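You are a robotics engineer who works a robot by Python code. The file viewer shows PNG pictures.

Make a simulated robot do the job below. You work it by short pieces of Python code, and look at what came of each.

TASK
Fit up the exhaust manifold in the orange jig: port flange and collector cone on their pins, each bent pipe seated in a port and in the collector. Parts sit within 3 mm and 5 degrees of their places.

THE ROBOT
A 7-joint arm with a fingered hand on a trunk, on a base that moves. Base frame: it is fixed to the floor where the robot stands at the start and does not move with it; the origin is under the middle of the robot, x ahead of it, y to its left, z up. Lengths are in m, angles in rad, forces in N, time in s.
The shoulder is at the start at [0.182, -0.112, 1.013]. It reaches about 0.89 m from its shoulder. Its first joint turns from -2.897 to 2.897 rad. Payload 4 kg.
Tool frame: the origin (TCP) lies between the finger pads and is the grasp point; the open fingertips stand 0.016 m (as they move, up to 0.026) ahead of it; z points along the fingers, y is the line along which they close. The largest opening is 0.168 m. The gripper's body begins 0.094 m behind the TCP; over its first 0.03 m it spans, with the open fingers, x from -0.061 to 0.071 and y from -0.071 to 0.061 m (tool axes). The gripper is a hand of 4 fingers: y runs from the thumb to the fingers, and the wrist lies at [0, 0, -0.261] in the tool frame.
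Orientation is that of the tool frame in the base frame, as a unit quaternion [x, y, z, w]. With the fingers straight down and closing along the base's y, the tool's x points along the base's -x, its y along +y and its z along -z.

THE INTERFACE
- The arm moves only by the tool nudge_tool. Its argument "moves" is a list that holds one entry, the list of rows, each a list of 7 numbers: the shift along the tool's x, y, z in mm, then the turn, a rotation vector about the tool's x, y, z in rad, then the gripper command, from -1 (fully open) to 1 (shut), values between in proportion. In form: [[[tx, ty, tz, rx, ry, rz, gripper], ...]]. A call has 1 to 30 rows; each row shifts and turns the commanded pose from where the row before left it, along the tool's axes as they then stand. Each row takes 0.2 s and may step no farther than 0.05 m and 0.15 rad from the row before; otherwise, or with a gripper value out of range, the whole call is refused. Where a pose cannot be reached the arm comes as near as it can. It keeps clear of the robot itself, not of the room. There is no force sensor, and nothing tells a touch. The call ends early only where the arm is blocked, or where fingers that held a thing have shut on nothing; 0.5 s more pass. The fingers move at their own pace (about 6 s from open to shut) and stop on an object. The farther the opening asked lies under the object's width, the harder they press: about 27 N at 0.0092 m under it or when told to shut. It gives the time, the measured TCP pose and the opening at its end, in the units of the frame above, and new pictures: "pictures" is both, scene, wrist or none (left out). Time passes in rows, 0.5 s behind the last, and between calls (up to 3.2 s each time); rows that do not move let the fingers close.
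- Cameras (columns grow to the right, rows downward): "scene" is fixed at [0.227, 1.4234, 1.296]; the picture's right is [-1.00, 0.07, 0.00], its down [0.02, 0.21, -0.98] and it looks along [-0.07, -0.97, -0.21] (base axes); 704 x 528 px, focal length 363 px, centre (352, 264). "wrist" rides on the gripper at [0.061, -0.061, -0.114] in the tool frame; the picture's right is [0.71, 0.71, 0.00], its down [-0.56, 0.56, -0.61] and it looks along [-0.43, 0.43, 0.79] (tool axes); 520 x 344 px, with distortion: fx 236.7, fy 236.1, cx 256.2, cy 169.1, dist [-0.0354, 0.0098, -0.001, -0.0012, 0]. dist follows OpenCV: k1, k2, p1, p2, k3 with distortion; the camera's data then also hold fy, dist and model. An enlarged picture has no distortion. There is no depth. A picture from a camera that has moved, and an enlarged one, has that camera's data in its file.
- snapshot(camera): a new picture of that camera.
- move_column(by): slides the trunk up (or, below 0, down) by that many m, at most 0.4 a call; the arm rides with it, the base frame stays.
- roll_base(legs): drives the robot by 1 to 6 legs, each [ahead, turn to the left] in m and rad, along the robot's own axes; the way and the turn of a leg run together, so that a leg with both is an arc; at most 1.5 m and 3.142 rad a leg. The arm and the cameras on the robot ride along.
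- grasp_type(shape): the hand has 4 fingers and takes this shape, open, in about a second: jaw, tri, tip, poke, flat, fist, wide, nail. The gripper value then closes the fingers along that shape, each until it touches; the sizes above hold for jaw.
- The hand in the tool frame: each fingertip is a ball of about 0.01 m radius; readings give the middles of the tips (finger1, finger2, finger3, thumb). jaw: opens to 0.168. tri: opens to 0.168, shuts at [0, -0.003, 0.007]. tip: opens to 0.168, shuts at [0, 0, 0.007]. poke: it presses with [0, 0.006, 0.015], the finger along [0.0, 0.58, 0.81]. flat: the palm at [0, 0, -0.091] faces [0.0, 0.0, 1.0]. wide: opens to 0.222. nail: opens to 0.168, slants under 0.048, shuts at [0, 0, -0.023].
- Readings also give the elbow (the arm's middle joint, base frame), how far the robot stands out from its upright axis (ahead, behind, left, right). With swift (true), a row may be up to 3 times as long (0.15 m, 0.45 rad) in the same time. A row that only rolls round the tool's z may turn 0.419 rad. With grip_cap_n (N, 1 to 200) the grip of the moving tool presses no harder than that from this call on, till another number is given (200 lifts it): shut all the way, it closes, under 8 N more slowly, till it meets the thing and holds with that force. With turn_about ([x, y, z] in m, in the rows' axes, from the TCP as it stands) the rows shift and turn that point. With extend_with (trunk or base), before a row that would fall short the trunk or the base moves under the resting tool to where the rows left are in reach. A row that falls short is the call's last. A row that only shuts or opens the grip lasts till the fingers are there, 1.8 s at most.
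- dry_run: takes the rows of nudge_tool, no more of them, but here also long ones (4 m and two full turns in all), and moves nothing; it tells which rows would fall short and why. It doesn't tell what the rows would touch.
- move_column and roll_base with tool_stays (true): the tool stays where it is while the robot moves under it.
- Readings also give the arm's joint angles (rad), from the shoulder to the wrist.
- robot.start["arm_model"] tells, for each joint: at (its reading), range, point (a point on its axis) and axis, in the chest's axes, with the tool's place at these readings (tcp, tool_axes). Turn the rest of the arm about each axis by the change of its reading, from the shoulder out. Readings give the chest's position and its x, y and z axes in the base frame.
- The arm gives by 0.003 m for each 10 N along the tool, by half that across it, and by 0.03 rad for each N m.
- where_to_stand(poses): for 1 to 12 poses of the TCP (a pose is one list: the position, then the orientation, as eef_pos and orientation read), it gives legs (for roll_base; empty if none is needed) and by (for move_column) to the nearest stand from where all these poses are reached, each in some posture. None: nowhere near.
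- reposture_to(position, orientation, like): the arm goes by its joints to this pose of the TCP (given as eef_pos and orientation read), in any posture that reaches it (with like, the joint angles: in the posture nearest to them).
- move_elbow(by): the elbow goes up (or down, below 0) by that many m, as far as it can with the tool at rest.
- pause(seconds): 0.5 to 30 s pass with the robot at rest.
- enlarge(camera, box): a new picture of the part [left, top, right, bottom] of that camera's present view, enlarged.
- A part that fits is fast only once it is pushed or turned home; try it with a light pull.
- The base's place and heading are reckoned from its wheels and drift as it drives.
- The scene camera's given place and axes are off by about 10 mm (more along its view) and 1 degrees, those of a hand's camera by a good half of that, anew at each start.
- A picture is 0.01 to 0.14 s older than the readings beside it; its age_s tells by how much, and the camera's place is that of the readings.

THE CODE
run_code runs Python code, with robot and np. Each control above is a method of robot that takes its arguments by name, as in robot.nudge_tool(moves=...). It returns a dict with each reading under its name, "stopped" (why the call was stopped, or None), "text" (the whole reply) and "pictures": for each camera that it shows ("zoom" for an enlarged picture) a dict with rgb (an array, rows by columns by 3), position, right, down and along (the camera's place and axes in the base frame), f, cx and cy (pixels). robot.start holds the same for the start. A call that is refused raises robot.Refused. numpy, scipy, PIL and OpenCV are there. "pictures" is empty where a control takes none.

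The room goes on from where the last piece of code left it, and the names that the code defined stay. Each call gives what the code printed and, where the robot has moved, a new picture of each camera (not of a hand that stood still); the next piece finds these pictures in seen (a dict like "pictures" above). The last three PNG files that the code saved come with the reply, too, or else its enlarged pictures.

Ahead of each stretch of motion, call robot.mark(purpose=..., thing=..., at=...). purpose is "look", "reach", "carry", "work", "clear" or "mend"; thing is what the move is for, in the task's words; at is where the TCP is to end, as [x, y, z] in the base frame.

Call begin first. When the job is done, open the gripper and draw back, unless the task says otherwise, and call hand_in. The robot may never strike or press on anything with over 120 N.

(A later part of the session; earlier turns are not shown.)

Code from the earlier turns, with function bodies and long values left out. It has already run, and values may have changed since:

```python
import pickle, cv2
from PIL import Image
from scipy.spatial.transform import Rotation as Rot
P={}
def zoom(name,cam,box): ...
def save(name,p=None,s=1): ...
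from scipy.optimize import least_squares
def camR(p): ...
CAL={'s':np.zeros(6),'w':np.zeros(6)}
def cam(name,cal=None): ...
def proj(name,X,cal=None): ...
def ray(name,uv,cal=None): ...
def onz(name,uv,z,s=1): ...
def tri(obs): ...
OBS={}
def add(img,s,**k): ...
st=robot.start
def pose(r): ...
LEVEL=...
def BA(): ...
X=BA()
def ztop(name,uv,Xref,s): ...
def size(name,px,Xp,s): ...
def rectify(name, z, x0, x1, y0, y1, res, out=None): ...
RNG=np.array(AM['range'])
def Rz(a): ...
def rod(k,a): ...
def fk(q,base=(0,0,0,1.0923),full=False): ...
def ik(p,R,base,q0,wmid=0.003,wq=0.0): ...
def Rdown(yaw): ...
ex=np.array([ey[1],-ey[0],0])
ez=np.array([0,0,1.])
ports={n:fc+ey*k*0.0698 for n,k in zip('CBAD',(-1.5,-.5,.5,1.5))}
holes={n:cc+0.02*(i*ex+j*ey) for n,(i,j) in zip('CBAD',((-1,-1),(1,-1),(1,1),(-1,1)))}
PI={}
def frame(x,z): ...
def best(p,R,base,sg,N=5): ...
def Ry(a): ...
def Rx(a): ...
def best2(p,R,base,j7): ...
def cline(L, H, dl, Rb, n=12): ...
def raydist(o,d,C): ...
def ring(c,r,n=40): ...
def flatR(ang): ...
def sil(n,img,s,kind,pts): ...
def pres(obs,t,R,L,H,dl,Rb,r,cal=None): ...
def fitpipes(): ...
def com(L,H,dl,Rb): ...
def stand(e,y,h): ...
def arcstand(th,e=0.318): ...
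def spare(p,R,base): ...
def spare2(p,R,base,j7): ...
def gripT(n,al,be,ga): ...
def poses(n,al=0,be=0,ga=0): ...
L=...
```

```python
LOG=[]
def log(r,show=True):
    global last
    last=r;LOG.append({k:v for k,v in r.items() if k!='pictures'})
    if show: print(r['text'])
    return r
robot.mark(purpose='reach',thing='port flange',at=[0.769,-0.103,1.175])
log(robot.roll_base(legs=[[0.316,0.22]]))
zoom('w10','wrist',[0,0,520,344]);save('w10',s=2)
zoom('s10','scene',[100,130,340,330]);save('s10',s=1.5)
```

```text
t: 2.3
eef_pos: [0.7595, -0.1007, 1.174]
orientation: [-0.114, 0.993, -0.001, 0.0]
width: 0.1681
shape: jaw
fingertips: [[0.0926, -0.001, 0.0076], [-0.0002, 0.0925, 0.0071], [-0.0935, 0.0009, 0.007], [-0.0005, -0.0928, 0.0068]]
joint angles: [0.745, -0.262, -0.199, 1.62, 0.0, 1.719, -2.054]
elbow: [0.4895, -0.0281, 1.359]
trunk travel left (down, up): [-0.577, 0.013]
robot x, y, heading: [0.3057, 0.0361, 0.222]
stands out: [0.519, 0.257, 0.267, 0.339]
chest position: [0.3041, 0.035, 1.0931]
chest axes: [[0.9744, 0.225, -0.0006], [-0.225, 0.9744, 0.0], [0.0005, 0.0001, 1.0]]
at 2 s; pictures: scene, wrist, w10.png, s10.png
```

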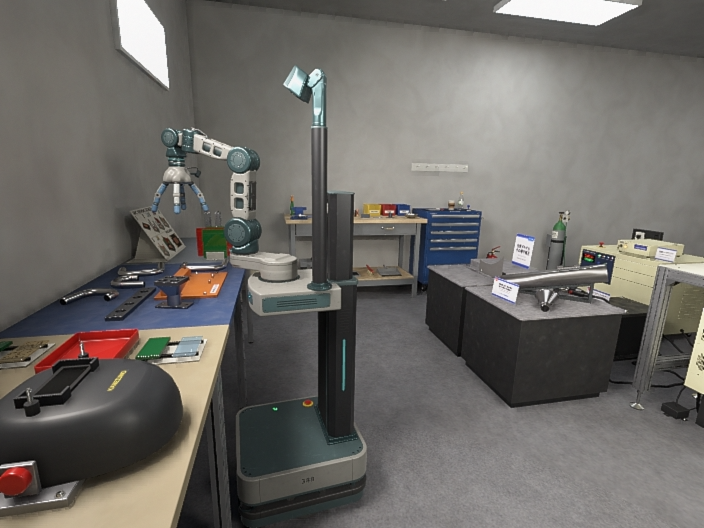

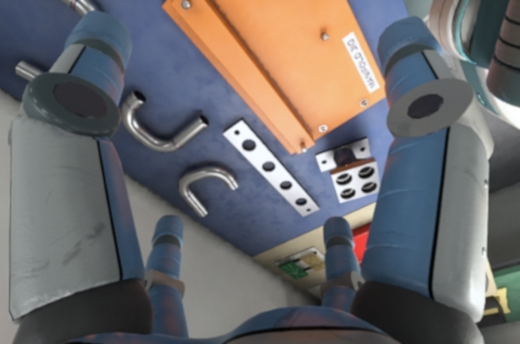

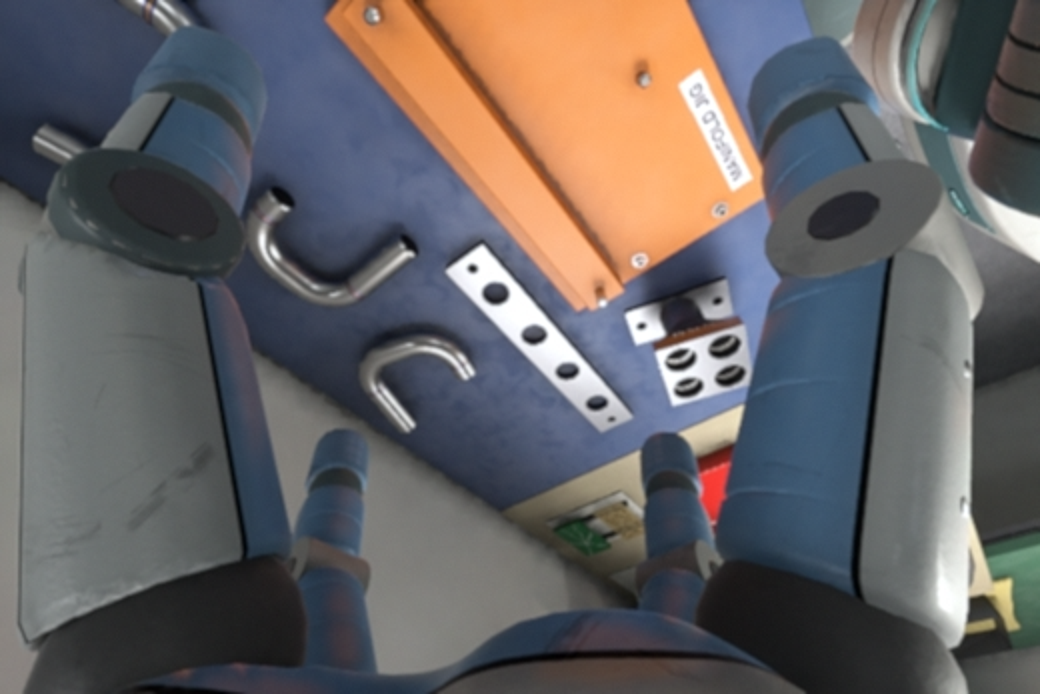

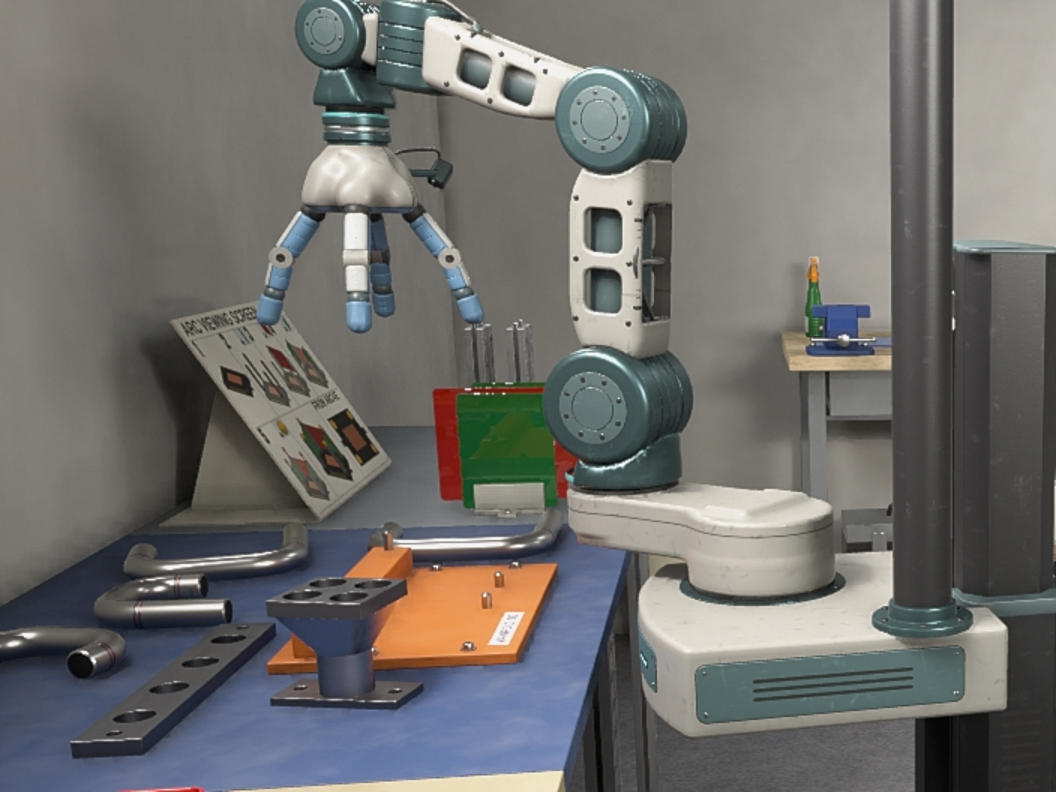

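```python
def overlay(name,pts,s=2,lines=None,out=None):
    p=P[name];im=cv2.resize(p['rgb'],None,fx=s,fy=s,interpolation=cv2.INTER_CUBIC).copy()
    o,R=cam(name)
    for n,x in pts.items():
        if (x-o)@R[:,2]<=0: continue
        u,v=proj(name,x)*s-0.5
        if 0<u<im.shape[1] and 0<v<im.shape[0]:
            cv2.drawMarker(im,(int(round(u)),int(round(v))),(0,255,0),cv2.MARKER_CROSS,7,1)
    for Ln in (lines or []):
        uv=proj(name,Ln)*s-0.5
        cv2.polylines(im,[np.round(uv*16).astype(np.int32)],False,(0,255,0),1,cv2.LINE_AA,4)
    Image.fromarray(im).save(out or name+'.png')
zoom('w11','wrist',[212,110,332,222]);zoom('w12','wrist',[275,85,395,210]);zoom('w13','wrist',[155,0,345,110])
for n in ('w11','w12','w13'): save(n,s=2)
zoom('s11','scene',[135,155,231,227])
print({k:v for k,v in P['w11'].items() if k!='rgb'})
print(last['orientation'],last['joint angles'],last['eef_pos'])
```

```text
{'position': array([ 0.7143, -0.1717,  1.2873]), 'right': array([-0.8481,  0.5298, -0.0001]), 'down': array([0.4186, 0.6702, 0.6128]), 'along': array([ 0.3248,  0.5197, -0.7902]), 'f': 726.6, 'cx': 210.7, 'cy': 182.6, 'age_s': 0.11}
[-0.114, 0.993, -0.001, 0.0] [0.745, -0.262, -0.199, 1.62, 0.0, 1.719, -2.054] [0.7595, -0.1007, 1.174]
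at 2 s; pictures: w11.png, w12.png, w13.png
```

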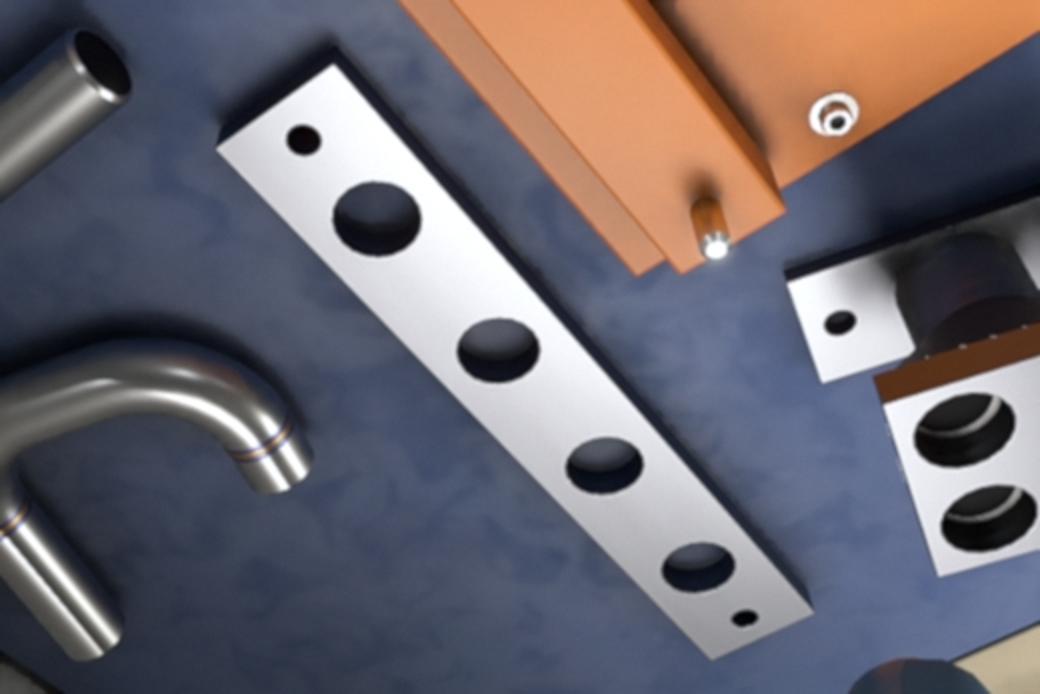

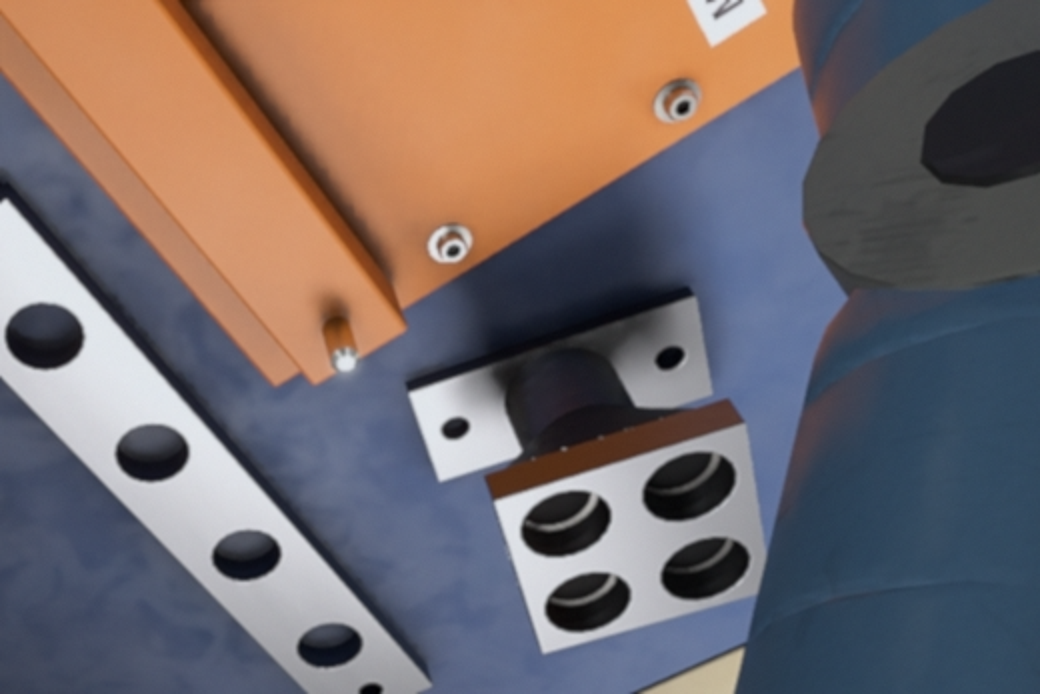

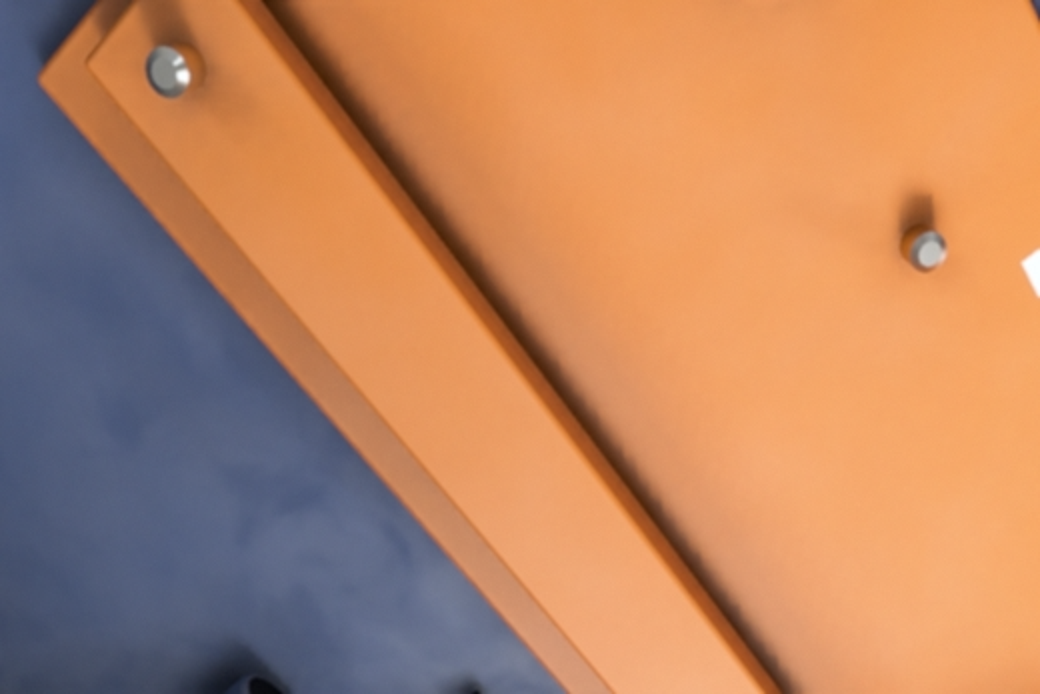

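```python
p0,R0=pose(last);tips=p0+np.array(last['fingertips'])@R0.T
overlay('s11',dict(enumerate(tips)),s=1.5);print(proj('s11',tips)*1.5)
```

```text
[[762.1869 603.8997]
 [450.441  627.6112]
 [191.4353 606.2279]
 [512.077  583.1024]]
at 2 s; pictures: s11.png
```

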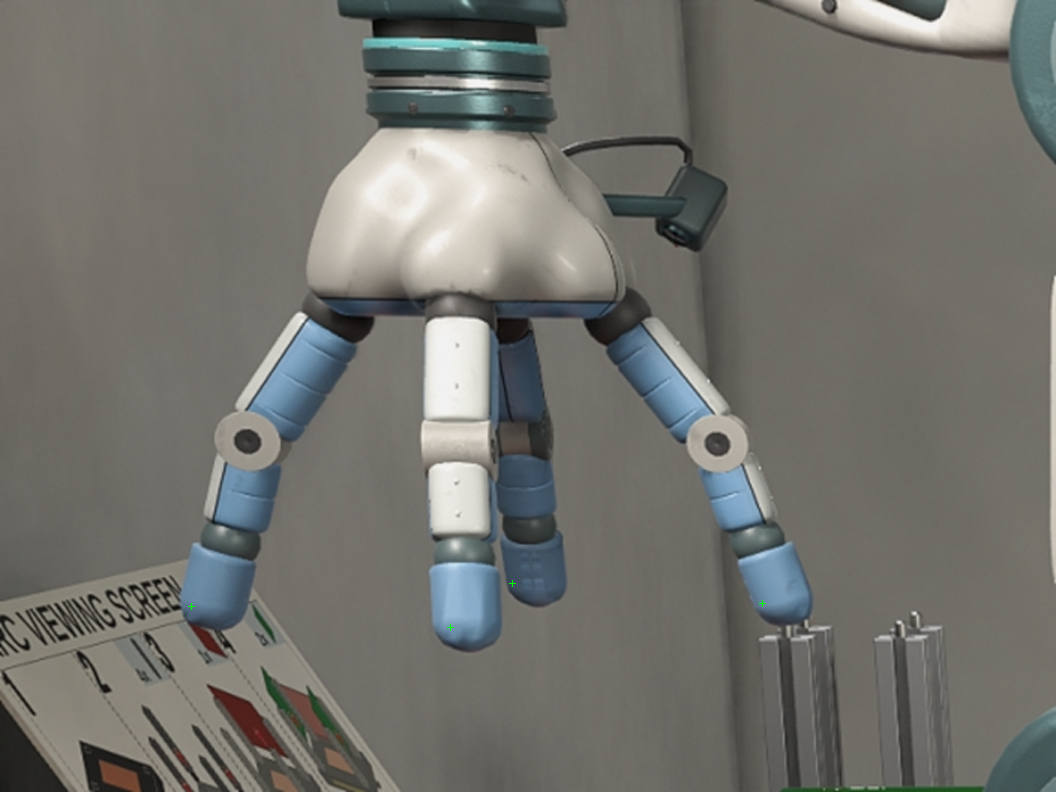

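```python
STN={0:pose(st),1:pose(last)};COR={0:np.zeros(6),1:np.zeros(6)};cur=1
for n in P: P[n]['stn']=1 if n[1:] in('10','11','12','13') else 0
def zoom(name,cam_,box):
    r=robot.enlarge(camera=cam_,box=[int(b) for b in box])
    p=r['pictures']['zoom'];p['stn']=cur;p['R']=camR(p);P[name]=p;return p
for n in P: P[n]['R']=camR(P[n])
def rv(w): return cv2.Rodrigues(np.asarray(w,float))[0]
def cam(name,cal=None):
    cal=cal or {**CAL,**COR}
    p=P[name];R=p['R'];c=cal[name[0]]
    o,R=np.array(p['position'])+R@c[:3],R@rv(c[3:])
    if name[0]=='w':
        k=p['stn'];d=cal[k];D=rv(d[3:]);t=STN[k][0]
        o,R=t+d[:3]+D@(o-t),D@R
    return o,R
def tool(k,cal=None):
    d=(cal or COR)[k];return STN[k][0]+d[:3],rv(d[3:])@STN[k][1]
def log(r,show=True):
    global last,cur
    last=r;LOG.append({k:v for k,v in r.items() if k!='pictures'})
    cur+=1;STN[cur]=pose(r);COR[cur]=np.zeros(6);LOG[-1]['stn']=cur
    if show: print('stn',cur,'stopped',r['stopped'],*[f'{k}={r.get(k)}' for k in ('t','eef_pos','orientation','width','fingertips','joint angles','chest position')],sep='\n  ')
    return r
TF=[]  # (img, point in tool frame, uv, sigma)
ft=np.array(st['fingertips'])
for x,uv in zip(ft,[(753,640),(490,659),(280,637),(547,622)]): TF.append(('s4',x,np.array(uv)/1.5,1.5))
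for x,uv in zip(ft,[(781,598),(466,623),(215,603),(535,581)]): TF.append(('s11',x,np.array(uv)/1.5,1.5))
for x,uv in zip(ft,[(803,80),(665,455),(342,452),(207,72)]): TF.append(('w4',x,np.array(uv)/2,4.0))
add('w11',2,fh1=(303.5,139.5),f1=(377,218.5),f2=(498,350),f3=(604.5,465),f4=(698.5,567),fh2=(744.5,618),fc1=(335,64),fc2=(217,149),fc3=(712,660),fc4=(814,612),fp2=(716,248),jC=(638,276),sc4=(837,122),r3=(683,273),r4=(787,211))
add('w12',2,c1=(566,523),c2=(689,485.5),c3=(587.5,602),c4=(705,567.5),cb1=(455,428),cb2=(669,357.5),ct1=(494,500),ct2=(745,423),ct3=(544,654),sc3=(682,106))
add('w13',2,fp1=(164,72),cp2=(930,251),jD=(38,80),r1=(88,65))
add('w2',2,fp2=(465,352),sc4=(573,202),sc3=(731,78),r4=(536,290))
LEVEL[-1].append('sc4');LEVEL.append(['r1','r3','r4'])
def BA(verbose=True):
    global X
    names=list(OBS);ims=sorted({i for o in OBS.values() for i in o}|{t[0] for t in TF})
    ks=sorted({P[i]['stn'] for i in ims if i[0]=='w'}|{P[t[0]]['stn'] for t in TF})
    X0=[X[n] if n in X else (tri(list(OBS[n].items()))[0] if len(OBS[n])>1 else onz(*list(OBS[n].items())[0],0.9)) for n in names]
    idx={i:[j for j,n in enumerate(names) if i in OBS[n]] for i in ims};uvs={i:np.array([OBS[names[j]][i] for j in idx[i]]) for i in ims}
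    lv=[[names.index(n) for n in g] for g in LEVEL];m=12+6*len(ks)
    def un(x):
        cal={**COR,'s':x[:6],'w':x[6:12]}
        for j,k in enumerate(ks): cal[k]=x[12+6*j:18+6*j]
        return cal,x[m:].reshape(-1,3)
    def f(x):
        cal,XX=un(x)
        r=[x[:6]/[.012,.012,.022,.0175,.0175,.0175],x[6:12]/[.005,.005,.008,.01,.01,.01]]
        for k in ks: r.append(cal[k]/([.01,.01,.001,.002,.002,.02] if k==0 else [.001,.001,.001,.002,.002,.002]))
        for i in ims:
            if idx[i]: r.append((proj(i,XX[idx[i]],cal)-uvs[i]).ravel()/0.6)
        for i,xt,uv,s in TF:
            p,R=tool(P[i]['stn'],cal);r.append((proj(i,p+R@xt,cal)-uv)/s)
        for g in lv: z=XX[g,2];r.append((z-z.mean())/0.0002)
        return np.concatenate(r)
    s=least_squares(f,np.r_[CAL['s'],CAL['w'],np.ravel([COR[k] for k in ks]),np.ravel(X0)],x_scale=0.01,max_nfev=15)
    cal,XX=un(s.x);CAL['s']=cal['s'];CAL['w']=cal['w']
    for k in ks: COR[k]=cal[k]
    sd=np.sqrt(np.diag(np.linalg.inv(s.jac.T@s.jac)));X=dict(zip(names,XX))
    if verbose:
        print('cost',s.cost,len(s.fun)-len(s.x),CAL,'\nsd',sd[:12],sd[m:m+3]);print({k:COR[k] for k in ks})
        for i in ims:
            if idx[i]:
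                e=np.linalg.norm(proj(i,XX[idx[i]])-uvs[i],axis=1)
                for j in np.where(e>1.5)[0]: print('  big',i,names[idx[i][j]],e[j])
BA()
for n in X: print(n,X[n])
d=lambda a,b:np.linalg.norm(X[a]-X[b])
for a_,b_ in [('fp1','fp2'),('fh1','fh2'),('cp1','cp2'),('cb1','cb2'),('f1','f2'),('f2','f3'),('f3','f4'),('fh1','f1'),('fh2','f4'),('c1','c2'),('c1','c3'),('ct1','ct2'),('fc1','fc2'),('fc2','fc3')]: print(a_,b_,d(a_,b_))
print('table',ztop('s1',(484,630),X['fc3'],1.5),ztop('s1',(641,622),X['fc4'],1.5),ztop('s2',(796,479),X['jB'],1.5),ztop('s2',(222,504),X['jC'],1.5))
```

```text
cost 37.91448373172978 132 {'s': array([ 0.0161, -0.0038,  0.0267, -0.0131,  0.0146, -0.0183]), 'w': array([ 0.0008, -0.0021,  0.0018, -0.009 ,  0.0069, -0.0108])} 
sd [0.0058 0.0018 0.0062 0.0008 0.0036 0.0017 0.001  0.0008 0.0009 0.002  0.003  0.0029] [0.0015 0.0017 0.0014]
{0: array([ 0.0072,  0.0022, -0.    , -0.0005,  0.0015,  0.0099]), 1: array([ 0.    ,  0.    , -0.    ,  0.0009,  0.0003, -0.0008])}
jA [ 0.6325 -0.2506  0.8719]
jB [0.5881 0.0834 0.8716]
jC [0.7985 0.112  0.8719]
sc1 [ 0.6742 -0.2307  0.8796]
sc2 [ 0.7579 -0.2195  0.8796]
sc3 [0.6341 0.0752 0.8796]
cp1 [ 0.6684 -0.1484  0.8886]
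cp2 [ 0.6573 -0.0653  0.8886]
fp1 [ 0.8009 -0.202   0.9221]
c1 [0.7228 0.1526 0.9589]
c2 [0.6834 0.1579 0.9589]
c3 [0.728  0.1924 0.9588]
c4 [0.6885 0.1974 0.9588]
cb1 [0.747  0.1698 0.8693]
cb2 [0.6642 0.1803 0.8693]
ct2 [0.6613 0.1408 0.9589]
ct4 [0.6711 0.2184 0.9588]
ct3 [0.7492 0.2094 0.959 ]
ct1 [0.7395 0.1309 0.9587]
fh1 [0.8665 0.0067 0.8749]
f1 [0.8624 0.0442 0.8748]
f2 [0.8552 0.1136 0.8748]
f3 [0.8479 0.1829 0.8749]
f4 [0.8407 0.252  0.8749]
fh2 [0.8367 0.2895 0.8749]
fc1 [ 0.8434 -0.0103  0.8748]
fc2 [ 0.8922 -0.0046  0.8748]
fc3 [0.8592 0.3072 0.8748]
fc4 [0.8102 0.3014 0.8747]
jD [ 0.8434 -0.2223  0.8719]
fp2 [0.7642 0.0805 0.9222]
sc4 [0.718  0.0864 0.8796]
r3 [0.78   0.0985 0.9013]
r4 [0.7426 0.0936 0.9013]
r1 [ 0.8213 -0.2146  0.9013]
fp1 fp2 0.2848627003006535
fh1 fh2 0.28434586046865457
cp1 cp2 0.08386739775142854
cb1 cb2 0.08342100013904669
f1 f2 0.0697874547910976
f2 f3 0.06971614160314647
f3 f4 0.06941950451752692
fh1 f1 0.03765805231147344
fh2 f4 0.0377650703324571
c1 c2 0.039723830009905016
c1 c3 0.04010420181119787
ct1 ct2 0.07886587722051057
fc1 fc2 0.04917127736758294
fc2 fc3 0.31354896670909316
table 0.8612353408718839 0.8612948590015461 0.861519127766516 0.8621988960812419
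at 2 s; pictures: none, as the robot has not moved
```

```python
from scipy.spatial.transform import Slerp
ZT=0.8612
CMD=list(tool(cur));GR=-1.0
def gval(w): return float(np.clip(1-w/0.084,-1,1))
def rows_from(path,gs,start=None):
    p,R=start or CMD;rows=[]
    for (p2,R2),g in zip(path,gs):
        rows.append([float(v) for v in np.r_[R.T@(p2-p)*1000,Rot.from_matrix(R.T@R2).as_rotvec(),g]]);p,R=p2,R2
    return rows
def mkpath(wps,v=0.035,w=0.11,blend=0.03,nmin=2,start=None):
    W=[tuple(start or CMD)]+list(wps)
    seg=[max(np.linalg.norm(b[0]-a[0])/v,Rot.from_matrix(a[1].T@b[1]).magnitude()/w,1e-4) for a,b in zip(W[:-1],W[1:])]
    S=np.r_[0,np.cumsum(seg)];sl=Slerp(S,Rot.from_matrix([a[1] for a in W]));PP=np.array([a[0] for a in W])
    n=max(nmin,int(np.ceil(S[-1]+1.2)))
    wt=np.minimum(1,np.minimum(np.arange(1,n+1),np.arange(n,0,-1))/2.2);ss=np.minimum(np.cumsum(wt)/wt.sum()*S[-1],S[-1])
    out=[]
    for s in ss:
        h=min(blend/v,s,S[-1]-s);t=np.linspace(s-h,s+h,15)
        out.append((np.array([np.interp(t,S,PP[:,i]).mean() for i in range(3)]),sl(s).as_matrix()))
    return out
def run(path,gs,show=True,**k):
    global GR
    r=robot.nudge_tool(moves=[rows_from(path,gs)],**k);CMD[:]=path[-1];GR=gs[-1];log(r,show)
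    p,R=pose(r);LOG[-1]['cmd']=(CMD[0].copy(),CMD[1].copy())
    print('  meas-cmd',(p-CMD[0])*1000,Rot.from_matrix(R@CMD[1].T).as_rotvec())
    pf,Rf=fk(np.array(r['joint angles']),BASE[:3]+(r['chest position'][2],));print('  fk-cmd',(pf-CMD[0])*1000,Rot.from_matrix(Rf@CMD[1].T).as_rotvec())
    return r
def go(wps,g=None,v=0.035,w=0.11,blend=0.03,**k):
    path=mkpath(wps,v,w,blend);return run(path,[GR if g is None else g]*len(path),**k)
def dry(wps,**k):
    path=mkpath(wps,**k);print(len(path),robot.dry_run(moves=[rows_from(path,[GR]*len(path))])['text'])
BASE=(0.3045,0.0353,0.227,1.0923)
print(fk(np.array(last['joint angles']),BASE),tool(cur))
def head(v): return np.arctan2(v[1],v[0])
fcen=(X['fh1']+X['fh2'])/2;fy=head(X['fh2']-X['fh1'])-np.pi/2
Rf=Rdown(fy-np.pi/4);tgt=np.r_[fcen[:2],0.975]
wps=[(np.r_[fcen[:2]+[0,-0.02],1.04],Rf),(tgt,Rf)]
dry(wps)
robot.mark(purpose='reach',thing='port flange',at=[float(fcen[0]),float(fcen[1]),0.889])
go(wps,g=gval(0.094))
```

```text
(array([ 0.7603, -0.0996,  1.1741]), array([[-0.9743, -0.2251,  0.0015],
       [-0.2251,  0.9743, -0.0004],
       [-0.0014, -0.0007, -1.    ]])) (array([ 0.7595, -0.1007,  1.174 ]), array([[-0.9742, -0.2259, -0.0001],
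       [-0.2259,  0.9742, -0.0011],
       [ 0.0003, -0.001 , -1.    ]]))
12 every row is in reach
fingertips at the last pose, as now bent (base frame): [[0.779, 0.208, 0.968], [0.909, 0.222, 0.968], [0.923, 0.091, 0.968], [0.792, 0.077, 0.968]]
stn
  2
  stopped
  None
  t=5.1
  eef_pos=[0.8511, 0.1481, 0.9764]
  orientation=[0.333, 0.943, -0.001, 0.0]
  width=0.094
  fingertips=[[0.0562, 0.0004, 0.0071], [-0.0006, 0.0553, 0.0071], [-0.0561, 0.0, 0.0069], [0.0006, -0.056, 0.0072]]
  joint angles=[0.127, -0.154, 0.129, 1.965, 0.003, 1.047, -0.641]
  chest position=[0.3018, 0.0343, 1.0922]
  meas-cmd [-0.4719 -0.0117  1.4   ] [-0.0019  0.0007  0.0016]
  fk-cmd [1.5524 1.0619 0.0131] [-0.0014 -0.001   0.002 ]
at 5 s; pictures: scene, wrist
```

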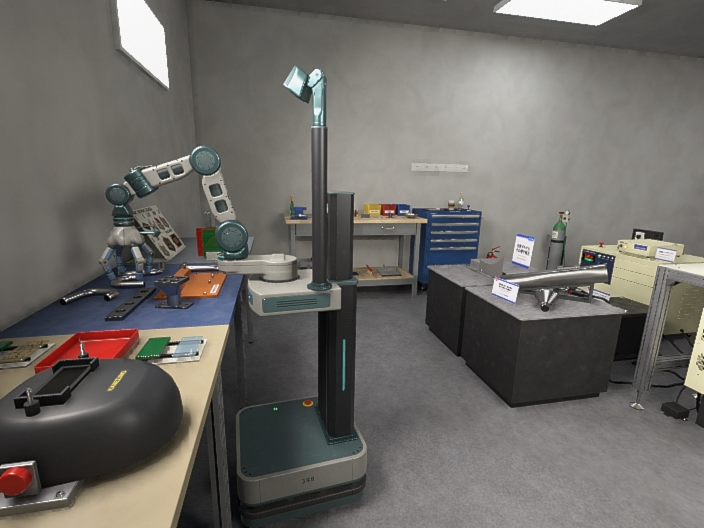

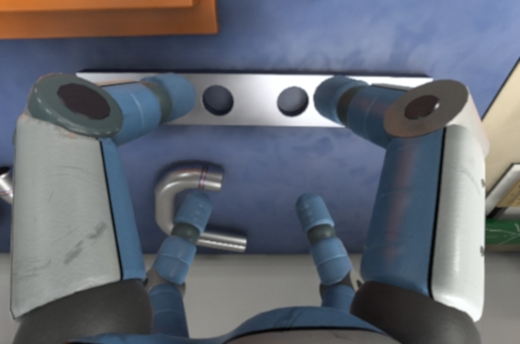

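```python
def log(r,show=True):
    global last,cur
    last=r;LOG.append({k:v for k,v in r.items() if k!='pictures'})
    cur+=1;STN[cur]=pose(r);COR[cur]=np.zeros(6);LOG[-1]['stn']=cur
    if show: print(f"stn {cur} stopped {r['stopped']}",*[f'{k}={r.get(k)}' for k in ('t','eef_pos','orientation','width','fingertips','joint angles','chest position')])
    return r
zoom('w20','wrist',[150,0,340,130]);zoom('w21','wrist',[140,155,270,260]);zoom('s20','scene',[85,205,205,325])
overlay('w20',X);overlay('w21',X)
p0,R0=pose(last);tips=p0+np.array(last['fingertips'])@R0.T
overlay('s20',dict(enumerate(tips)),s=1.5);print(proj('s20',tips)*1.5)
print({n:proj('w20',X[n])*2 for n in ('f2','f3','jC','r3')})
```

```text
[[486.5017 472.257 ]
 [313.2198 476.3009]
 [378.5864 437.1005]
 [543.0631 433.8356]]
{'f2': array([370.7653, 545.2783]), 'f3': array([762.9225, 550.917 ]), 'jC': array([368.3845, 177.7542]), 'r3': array([226.6951,  28.8434])}
at 5 s; pictures: w20.png, w21.png, s20.png
```

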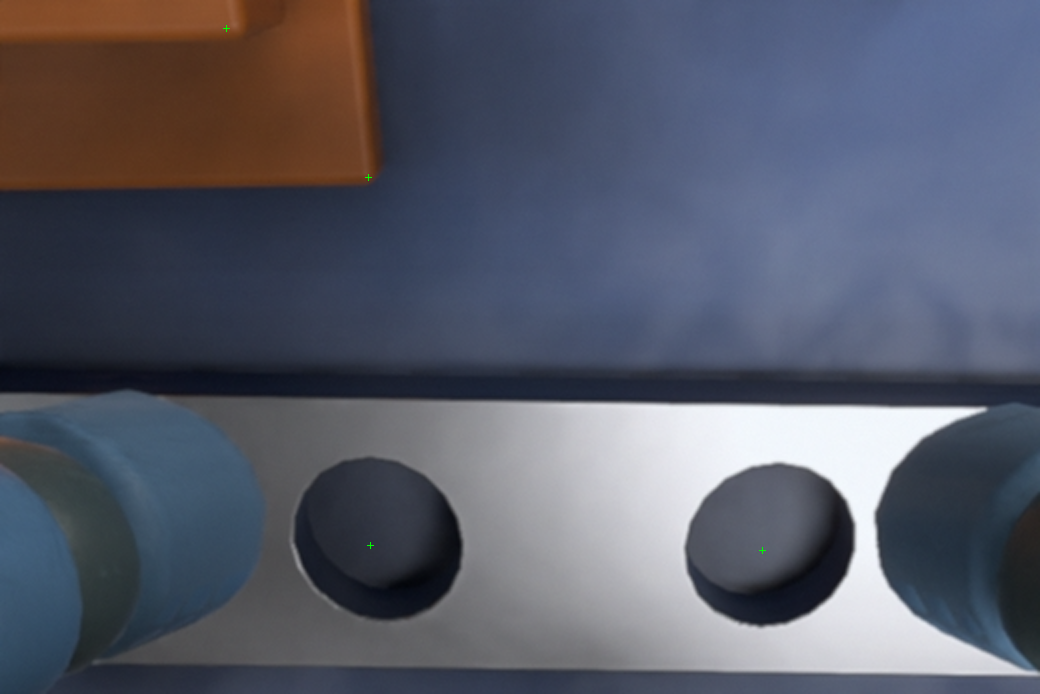

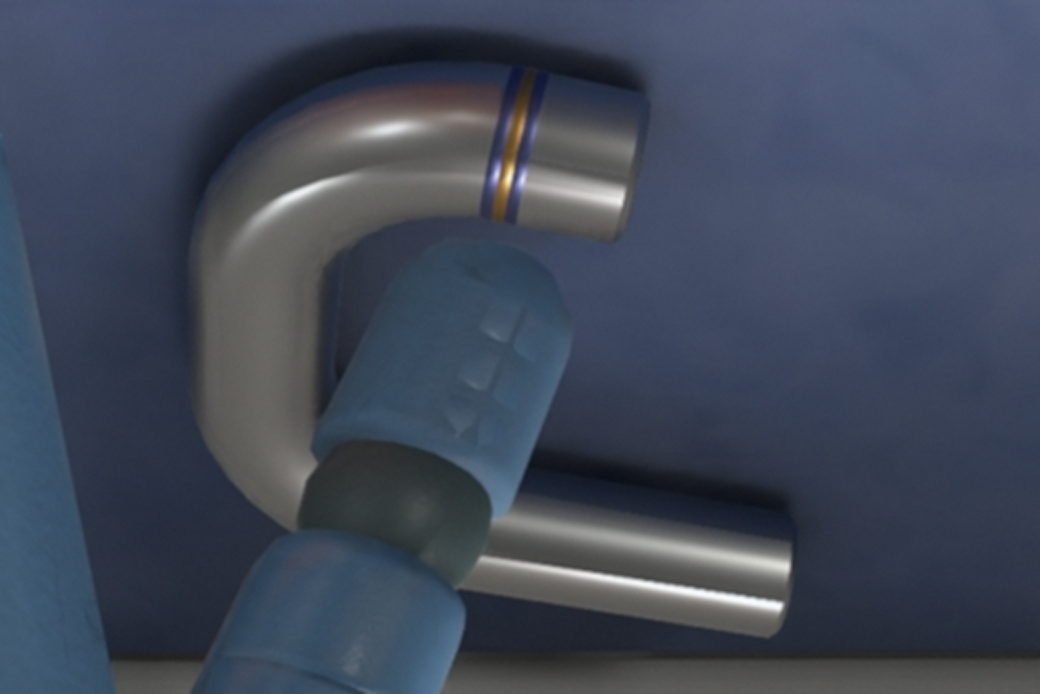

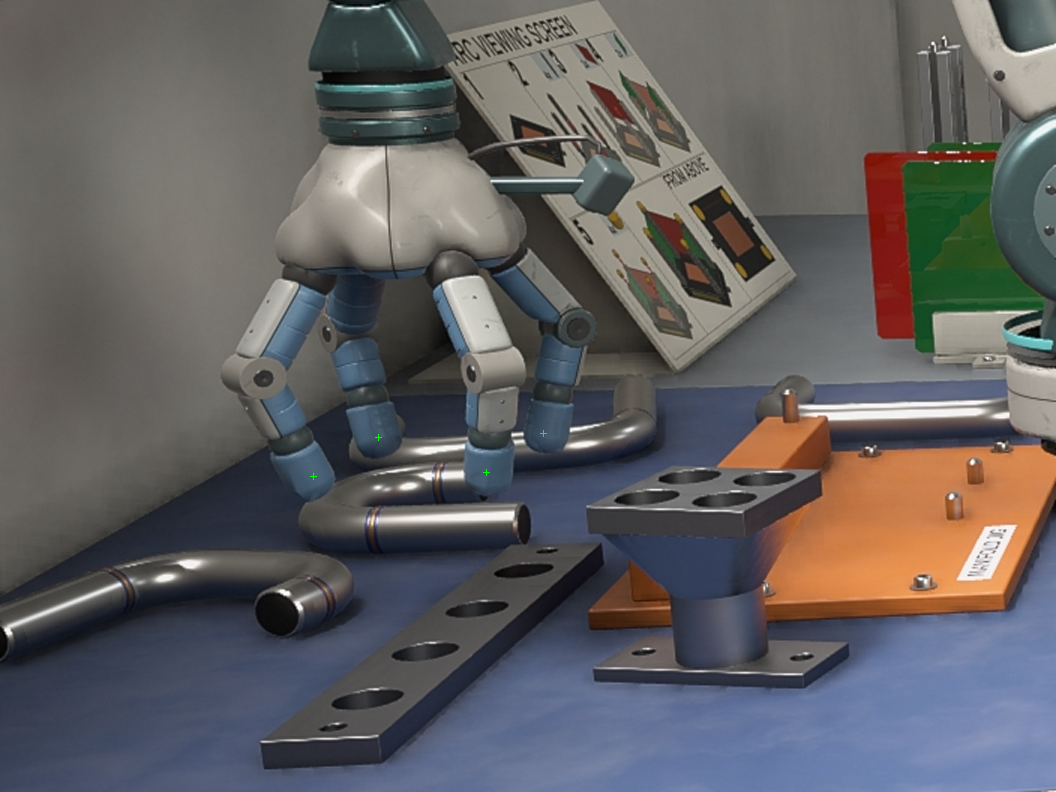

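```python
add('w20',2,f2=(378,538),f3=(770.5,544.5),jC=(373,181),r3=(238,36))
for x,uv in zip(np.array(last['fingertips']),[(489,473),(313,478),(379,436),(547,431)]): TF.append(('s20',x,np.array(uv)/1.5,1.5))
BA()
ZT=np.mean([ztop('s1',(484,630),X['fc3'],1.5),ztop('s1',(641,622),X['fc4'],1.5),ztop('s2',(796,479),X['jB'],1.5)])
fcen=(X['f2']+X['f3'])/2;fy=head(X['fh2']-X['fh1'])-np.pi/2;print(ZT,fcen,fy,tool(cur)[0]-CMD[0])
off=tool(cur)[0]-CMD[0]
Rf=Rdown(fy-np.pi/4-0.0015)
go([(np.r_[fcen[:2],ZT+0.0185]-off,Rf)],v=0.025)
zoom('s21','scene',[105,260,185,320]);zoom('w22','wrist',[110,20,410,260])
p0,R0=pose(last);tips=p0+np.array(last['fingertips'])@R0.T
overlay('s21',dict(enumerate(tips)),s=1.5);overlay('w22',{**X,**dict(enumerate(tips))})
```

```text
cost 50.65828020827857 148 {'s': array([ 0.017 , -0.0035,  0.0263, -0.013 ,  0.0141, -0.0186]), 'w': array([ 0.0008, -0.0012,  0.0012, -0.0083,  0.0071, -0.0101])} 
sd [0.0046 0.0015 0.0044 0.0008 0.003  0.0015 0.0008 0.0006 0.0007 0.0019 0.0026 0.0026] [0.0013 0.0014 0.001 ]
{0: array([ 0.0072,  0.0018, -0.0001, -0.0005,  0.002 ,  0.0117]), 1: array([ 0.0003,  0.0003, -0.0004,  0.0005,  0.0006,  0.0004]), 2: array([-0.0002, -0.0003,  0.0005, -0.0006, -0.0008, -0.0013])}
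0.8612309541671864 [0.8511 0.1492 0.8746] 0.1057641212546534 [-0.0007 -0.0003  0.0019]
stn 3 stopped None t=6.8 eef_pos=[0.8494, 0.1537, 0.8774] orientation=[0.333, 0.943, 0.0, 0.001] width=0.0939 fingertips=[[0.0562, 0.0004, 0.0071], [-0.0006, 0.0553, 0.0071], [-0.0561, 0.0, 0.0069], [0.0006, -0.056, 0.0072]] joint angles=[0.124, -0.159, 0.33, 2.089, 0.002, 0.723, -0.63] chest position=[0.302, 0.0344, 1.0922]
  meas-cmd [-2.3878  4.2085 -0.4704] [-0.0007 -0.0019  0.0022]
  fk-cmd [ 0.2708  2.7548 -0.9465] [-0.0017 -0.      0.0009]
at 7 s; pictures: scene, wrist, s21.png, w22.png
```

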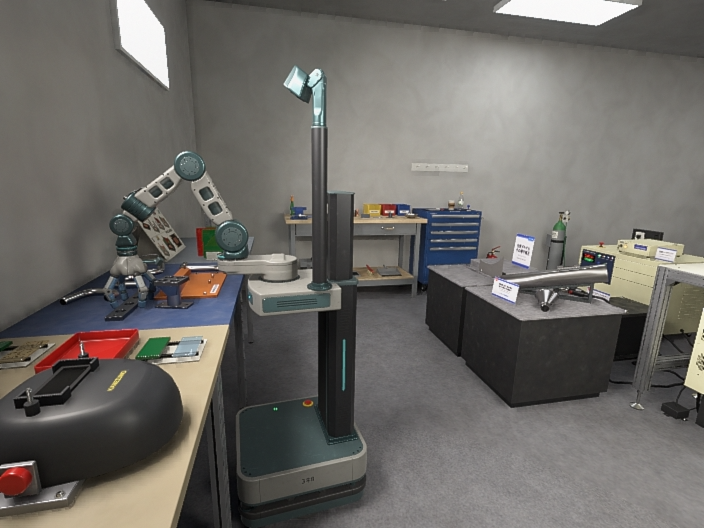

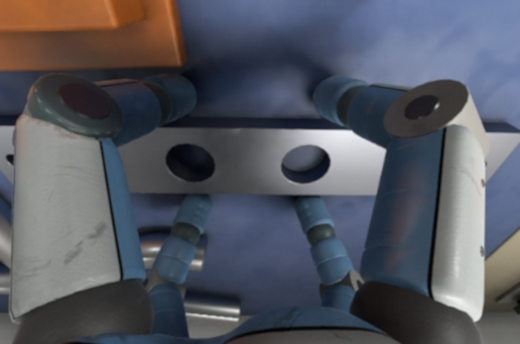

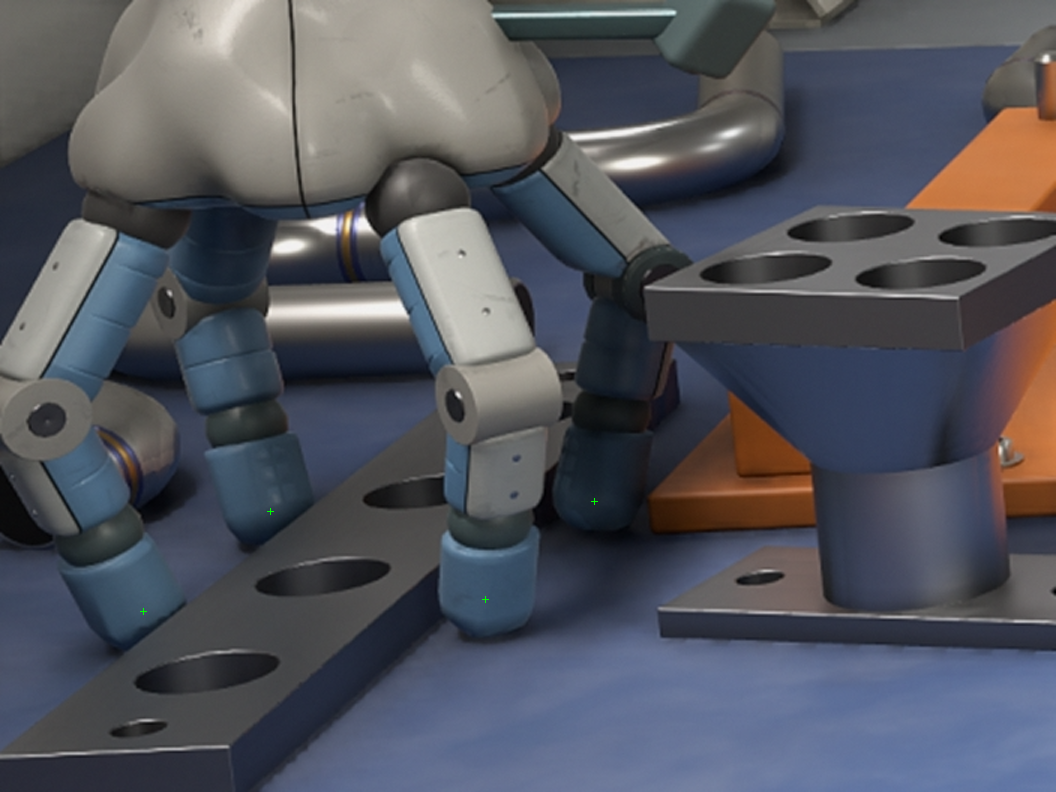

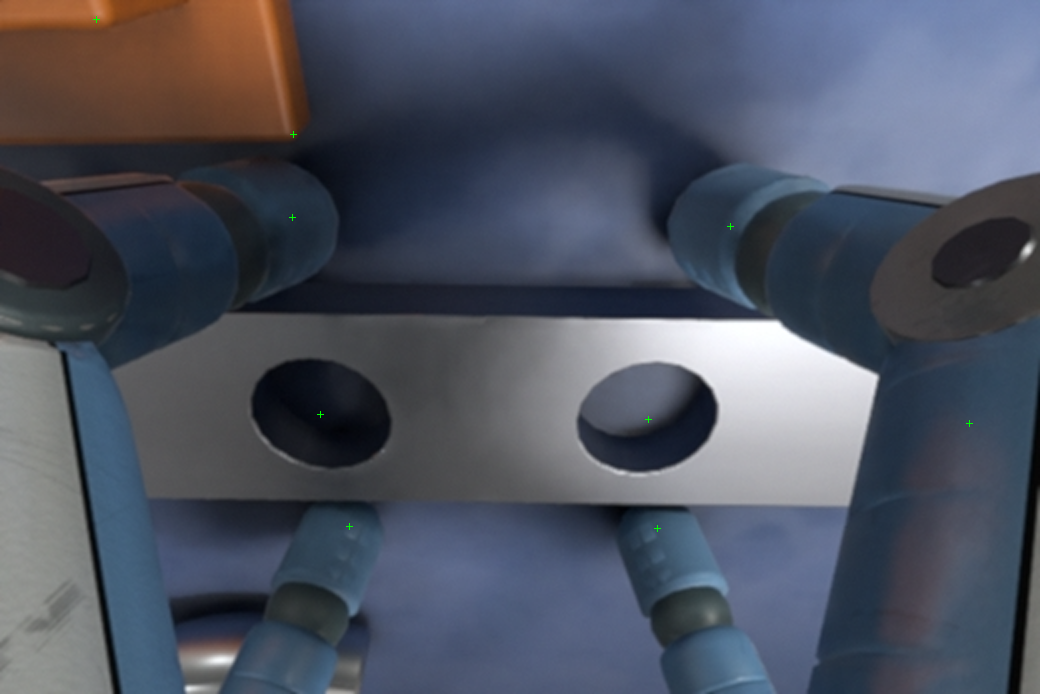

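```python
CT=np.array([0.061,-0.061,-0.114]);
al_=np.array([-0.4343,0.4343,0.789]);al_/=np.linalg.norm(al_);ri_=np.array([1,1,0])/2**.5;CR=np.stack([ri_,np.cross(al_,ri_),al_],1)
def camtool(p):
    R=p['R']@CR.T;return np.array(p['position'])-R@CT,R
rs={0:st,1:LOG[0],2:LOG[1],3:LOG[2]}
for n in ('w4','w11','w20','w22'):
    k=P[n]['stn'];pc,Rc=camtool(P[n]);p,R=STN[k];r_=rs[k]
    pf,Rf_=fk(np.array(r_['joint angles']),(0.303,0.0346,0.227,1.0923) if k else (0,0,0,1.0923))
    print(k,p,'cam-read',(pc-p)*1000,Rot.from_matrix(Rc@R.T).as_rotvec(),'fk-read',(pf-p)*1000,Rot.from_matrix(Rf_@R.T).as_rotvec(),r_['chest position'],r_['chest axes'],r_['robot x, y, heading'])
print(robot.dry_run(moves=[[[0,0,0,0,0,0,GR]]]))
print(seen['wrist']['position'],CMD[0])
```

```text
0 [ 0.4127 -0.2345  1.1753] cam-read [ 0.9936  2.1301 -1.1873] [ 0.0006  0.0024 -0.0006] fk-read [ 0.9256  0.5895 -1.4812] [-0.0003  0.0015  0.    ] [0.0001, 0.0009, 1.0923] [[1.0, 0.0, 0.0], [0.0, 1.0, 0.0], [0.0, 0.0, 1.0]] [0.003, 0.0025, 0.002]
1 [ 0.7595 -0.1007  1.174 ] cam-read [ 0.4081  1.9812 -0.8562] [ 0.0004  0.0011 -0.0016] fk-read [-0.666   0.4327  0.0969] [ 0.0016 -0.0013 -0.0016] [0.3041, 0.035, 1.0931] [[0.9744, 0.225, -0.0006], [-0.225, 0.9744, 0.0], [0.0005, 0.0001, 1.0]] [0.3057, 0.0361, 0.222]
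2 [0.8511 0.1481 0.9764] cam-read [-0.0797  0.4521 -2.853 ] [ 0.0011 -0.0001 -0.0003] fk-read [ 0.5244  0.3736 -1.2869] [ 0.0005 -0.0016  0.0004] [0.3018, 0.0343, 1.0922] [[0.9742, 0.2255, 0.0001], [-0.2255, 0.9742, 0.0], [-0.0001, 0.0, 1.0]] [0.3054, 0.036, 0.222]
3 [0.8494 0.1537 0.8774] cam-read [ 1.6235 -1.5572 -1.5087] [-0.0007  0.0007 -0.0008] fk-read [ 1.1586 -2.1537 -0.3761] [-0.001   0.0019 -0.0013] [0.302, 0.0344, 1.0922] [[0.9742, 0.2255, 0.0], [-0.2255, 0.9742, 0.0], [0.0, 0.0, 1.0]] [0.3054, 0.036, 0.222]
{'stopped': None, 'text': 'every row is in reach\nfingertips at the last pose, as now bent (base frame): [[0.808, 0.186, 0.871], [0.886, 0.194, 0.871], [0.895, 0.116, 0.871], [0.816, 0.107, 0.871]]', 'every row is in reach': '', 'fingertips at the last pose, as now bent (base frame)': [[0.808, 0.186, 0.871], [0.886, 0.194, 0.871], [0.895, 0.116, 0.871], [0.816, 0.107, 0.871]], 'pictures': {}}
[0.7651 0.1432 0.9898] [0.8518 0.1495 0.8779]
at 7 s; pictures: scene, wrist
```

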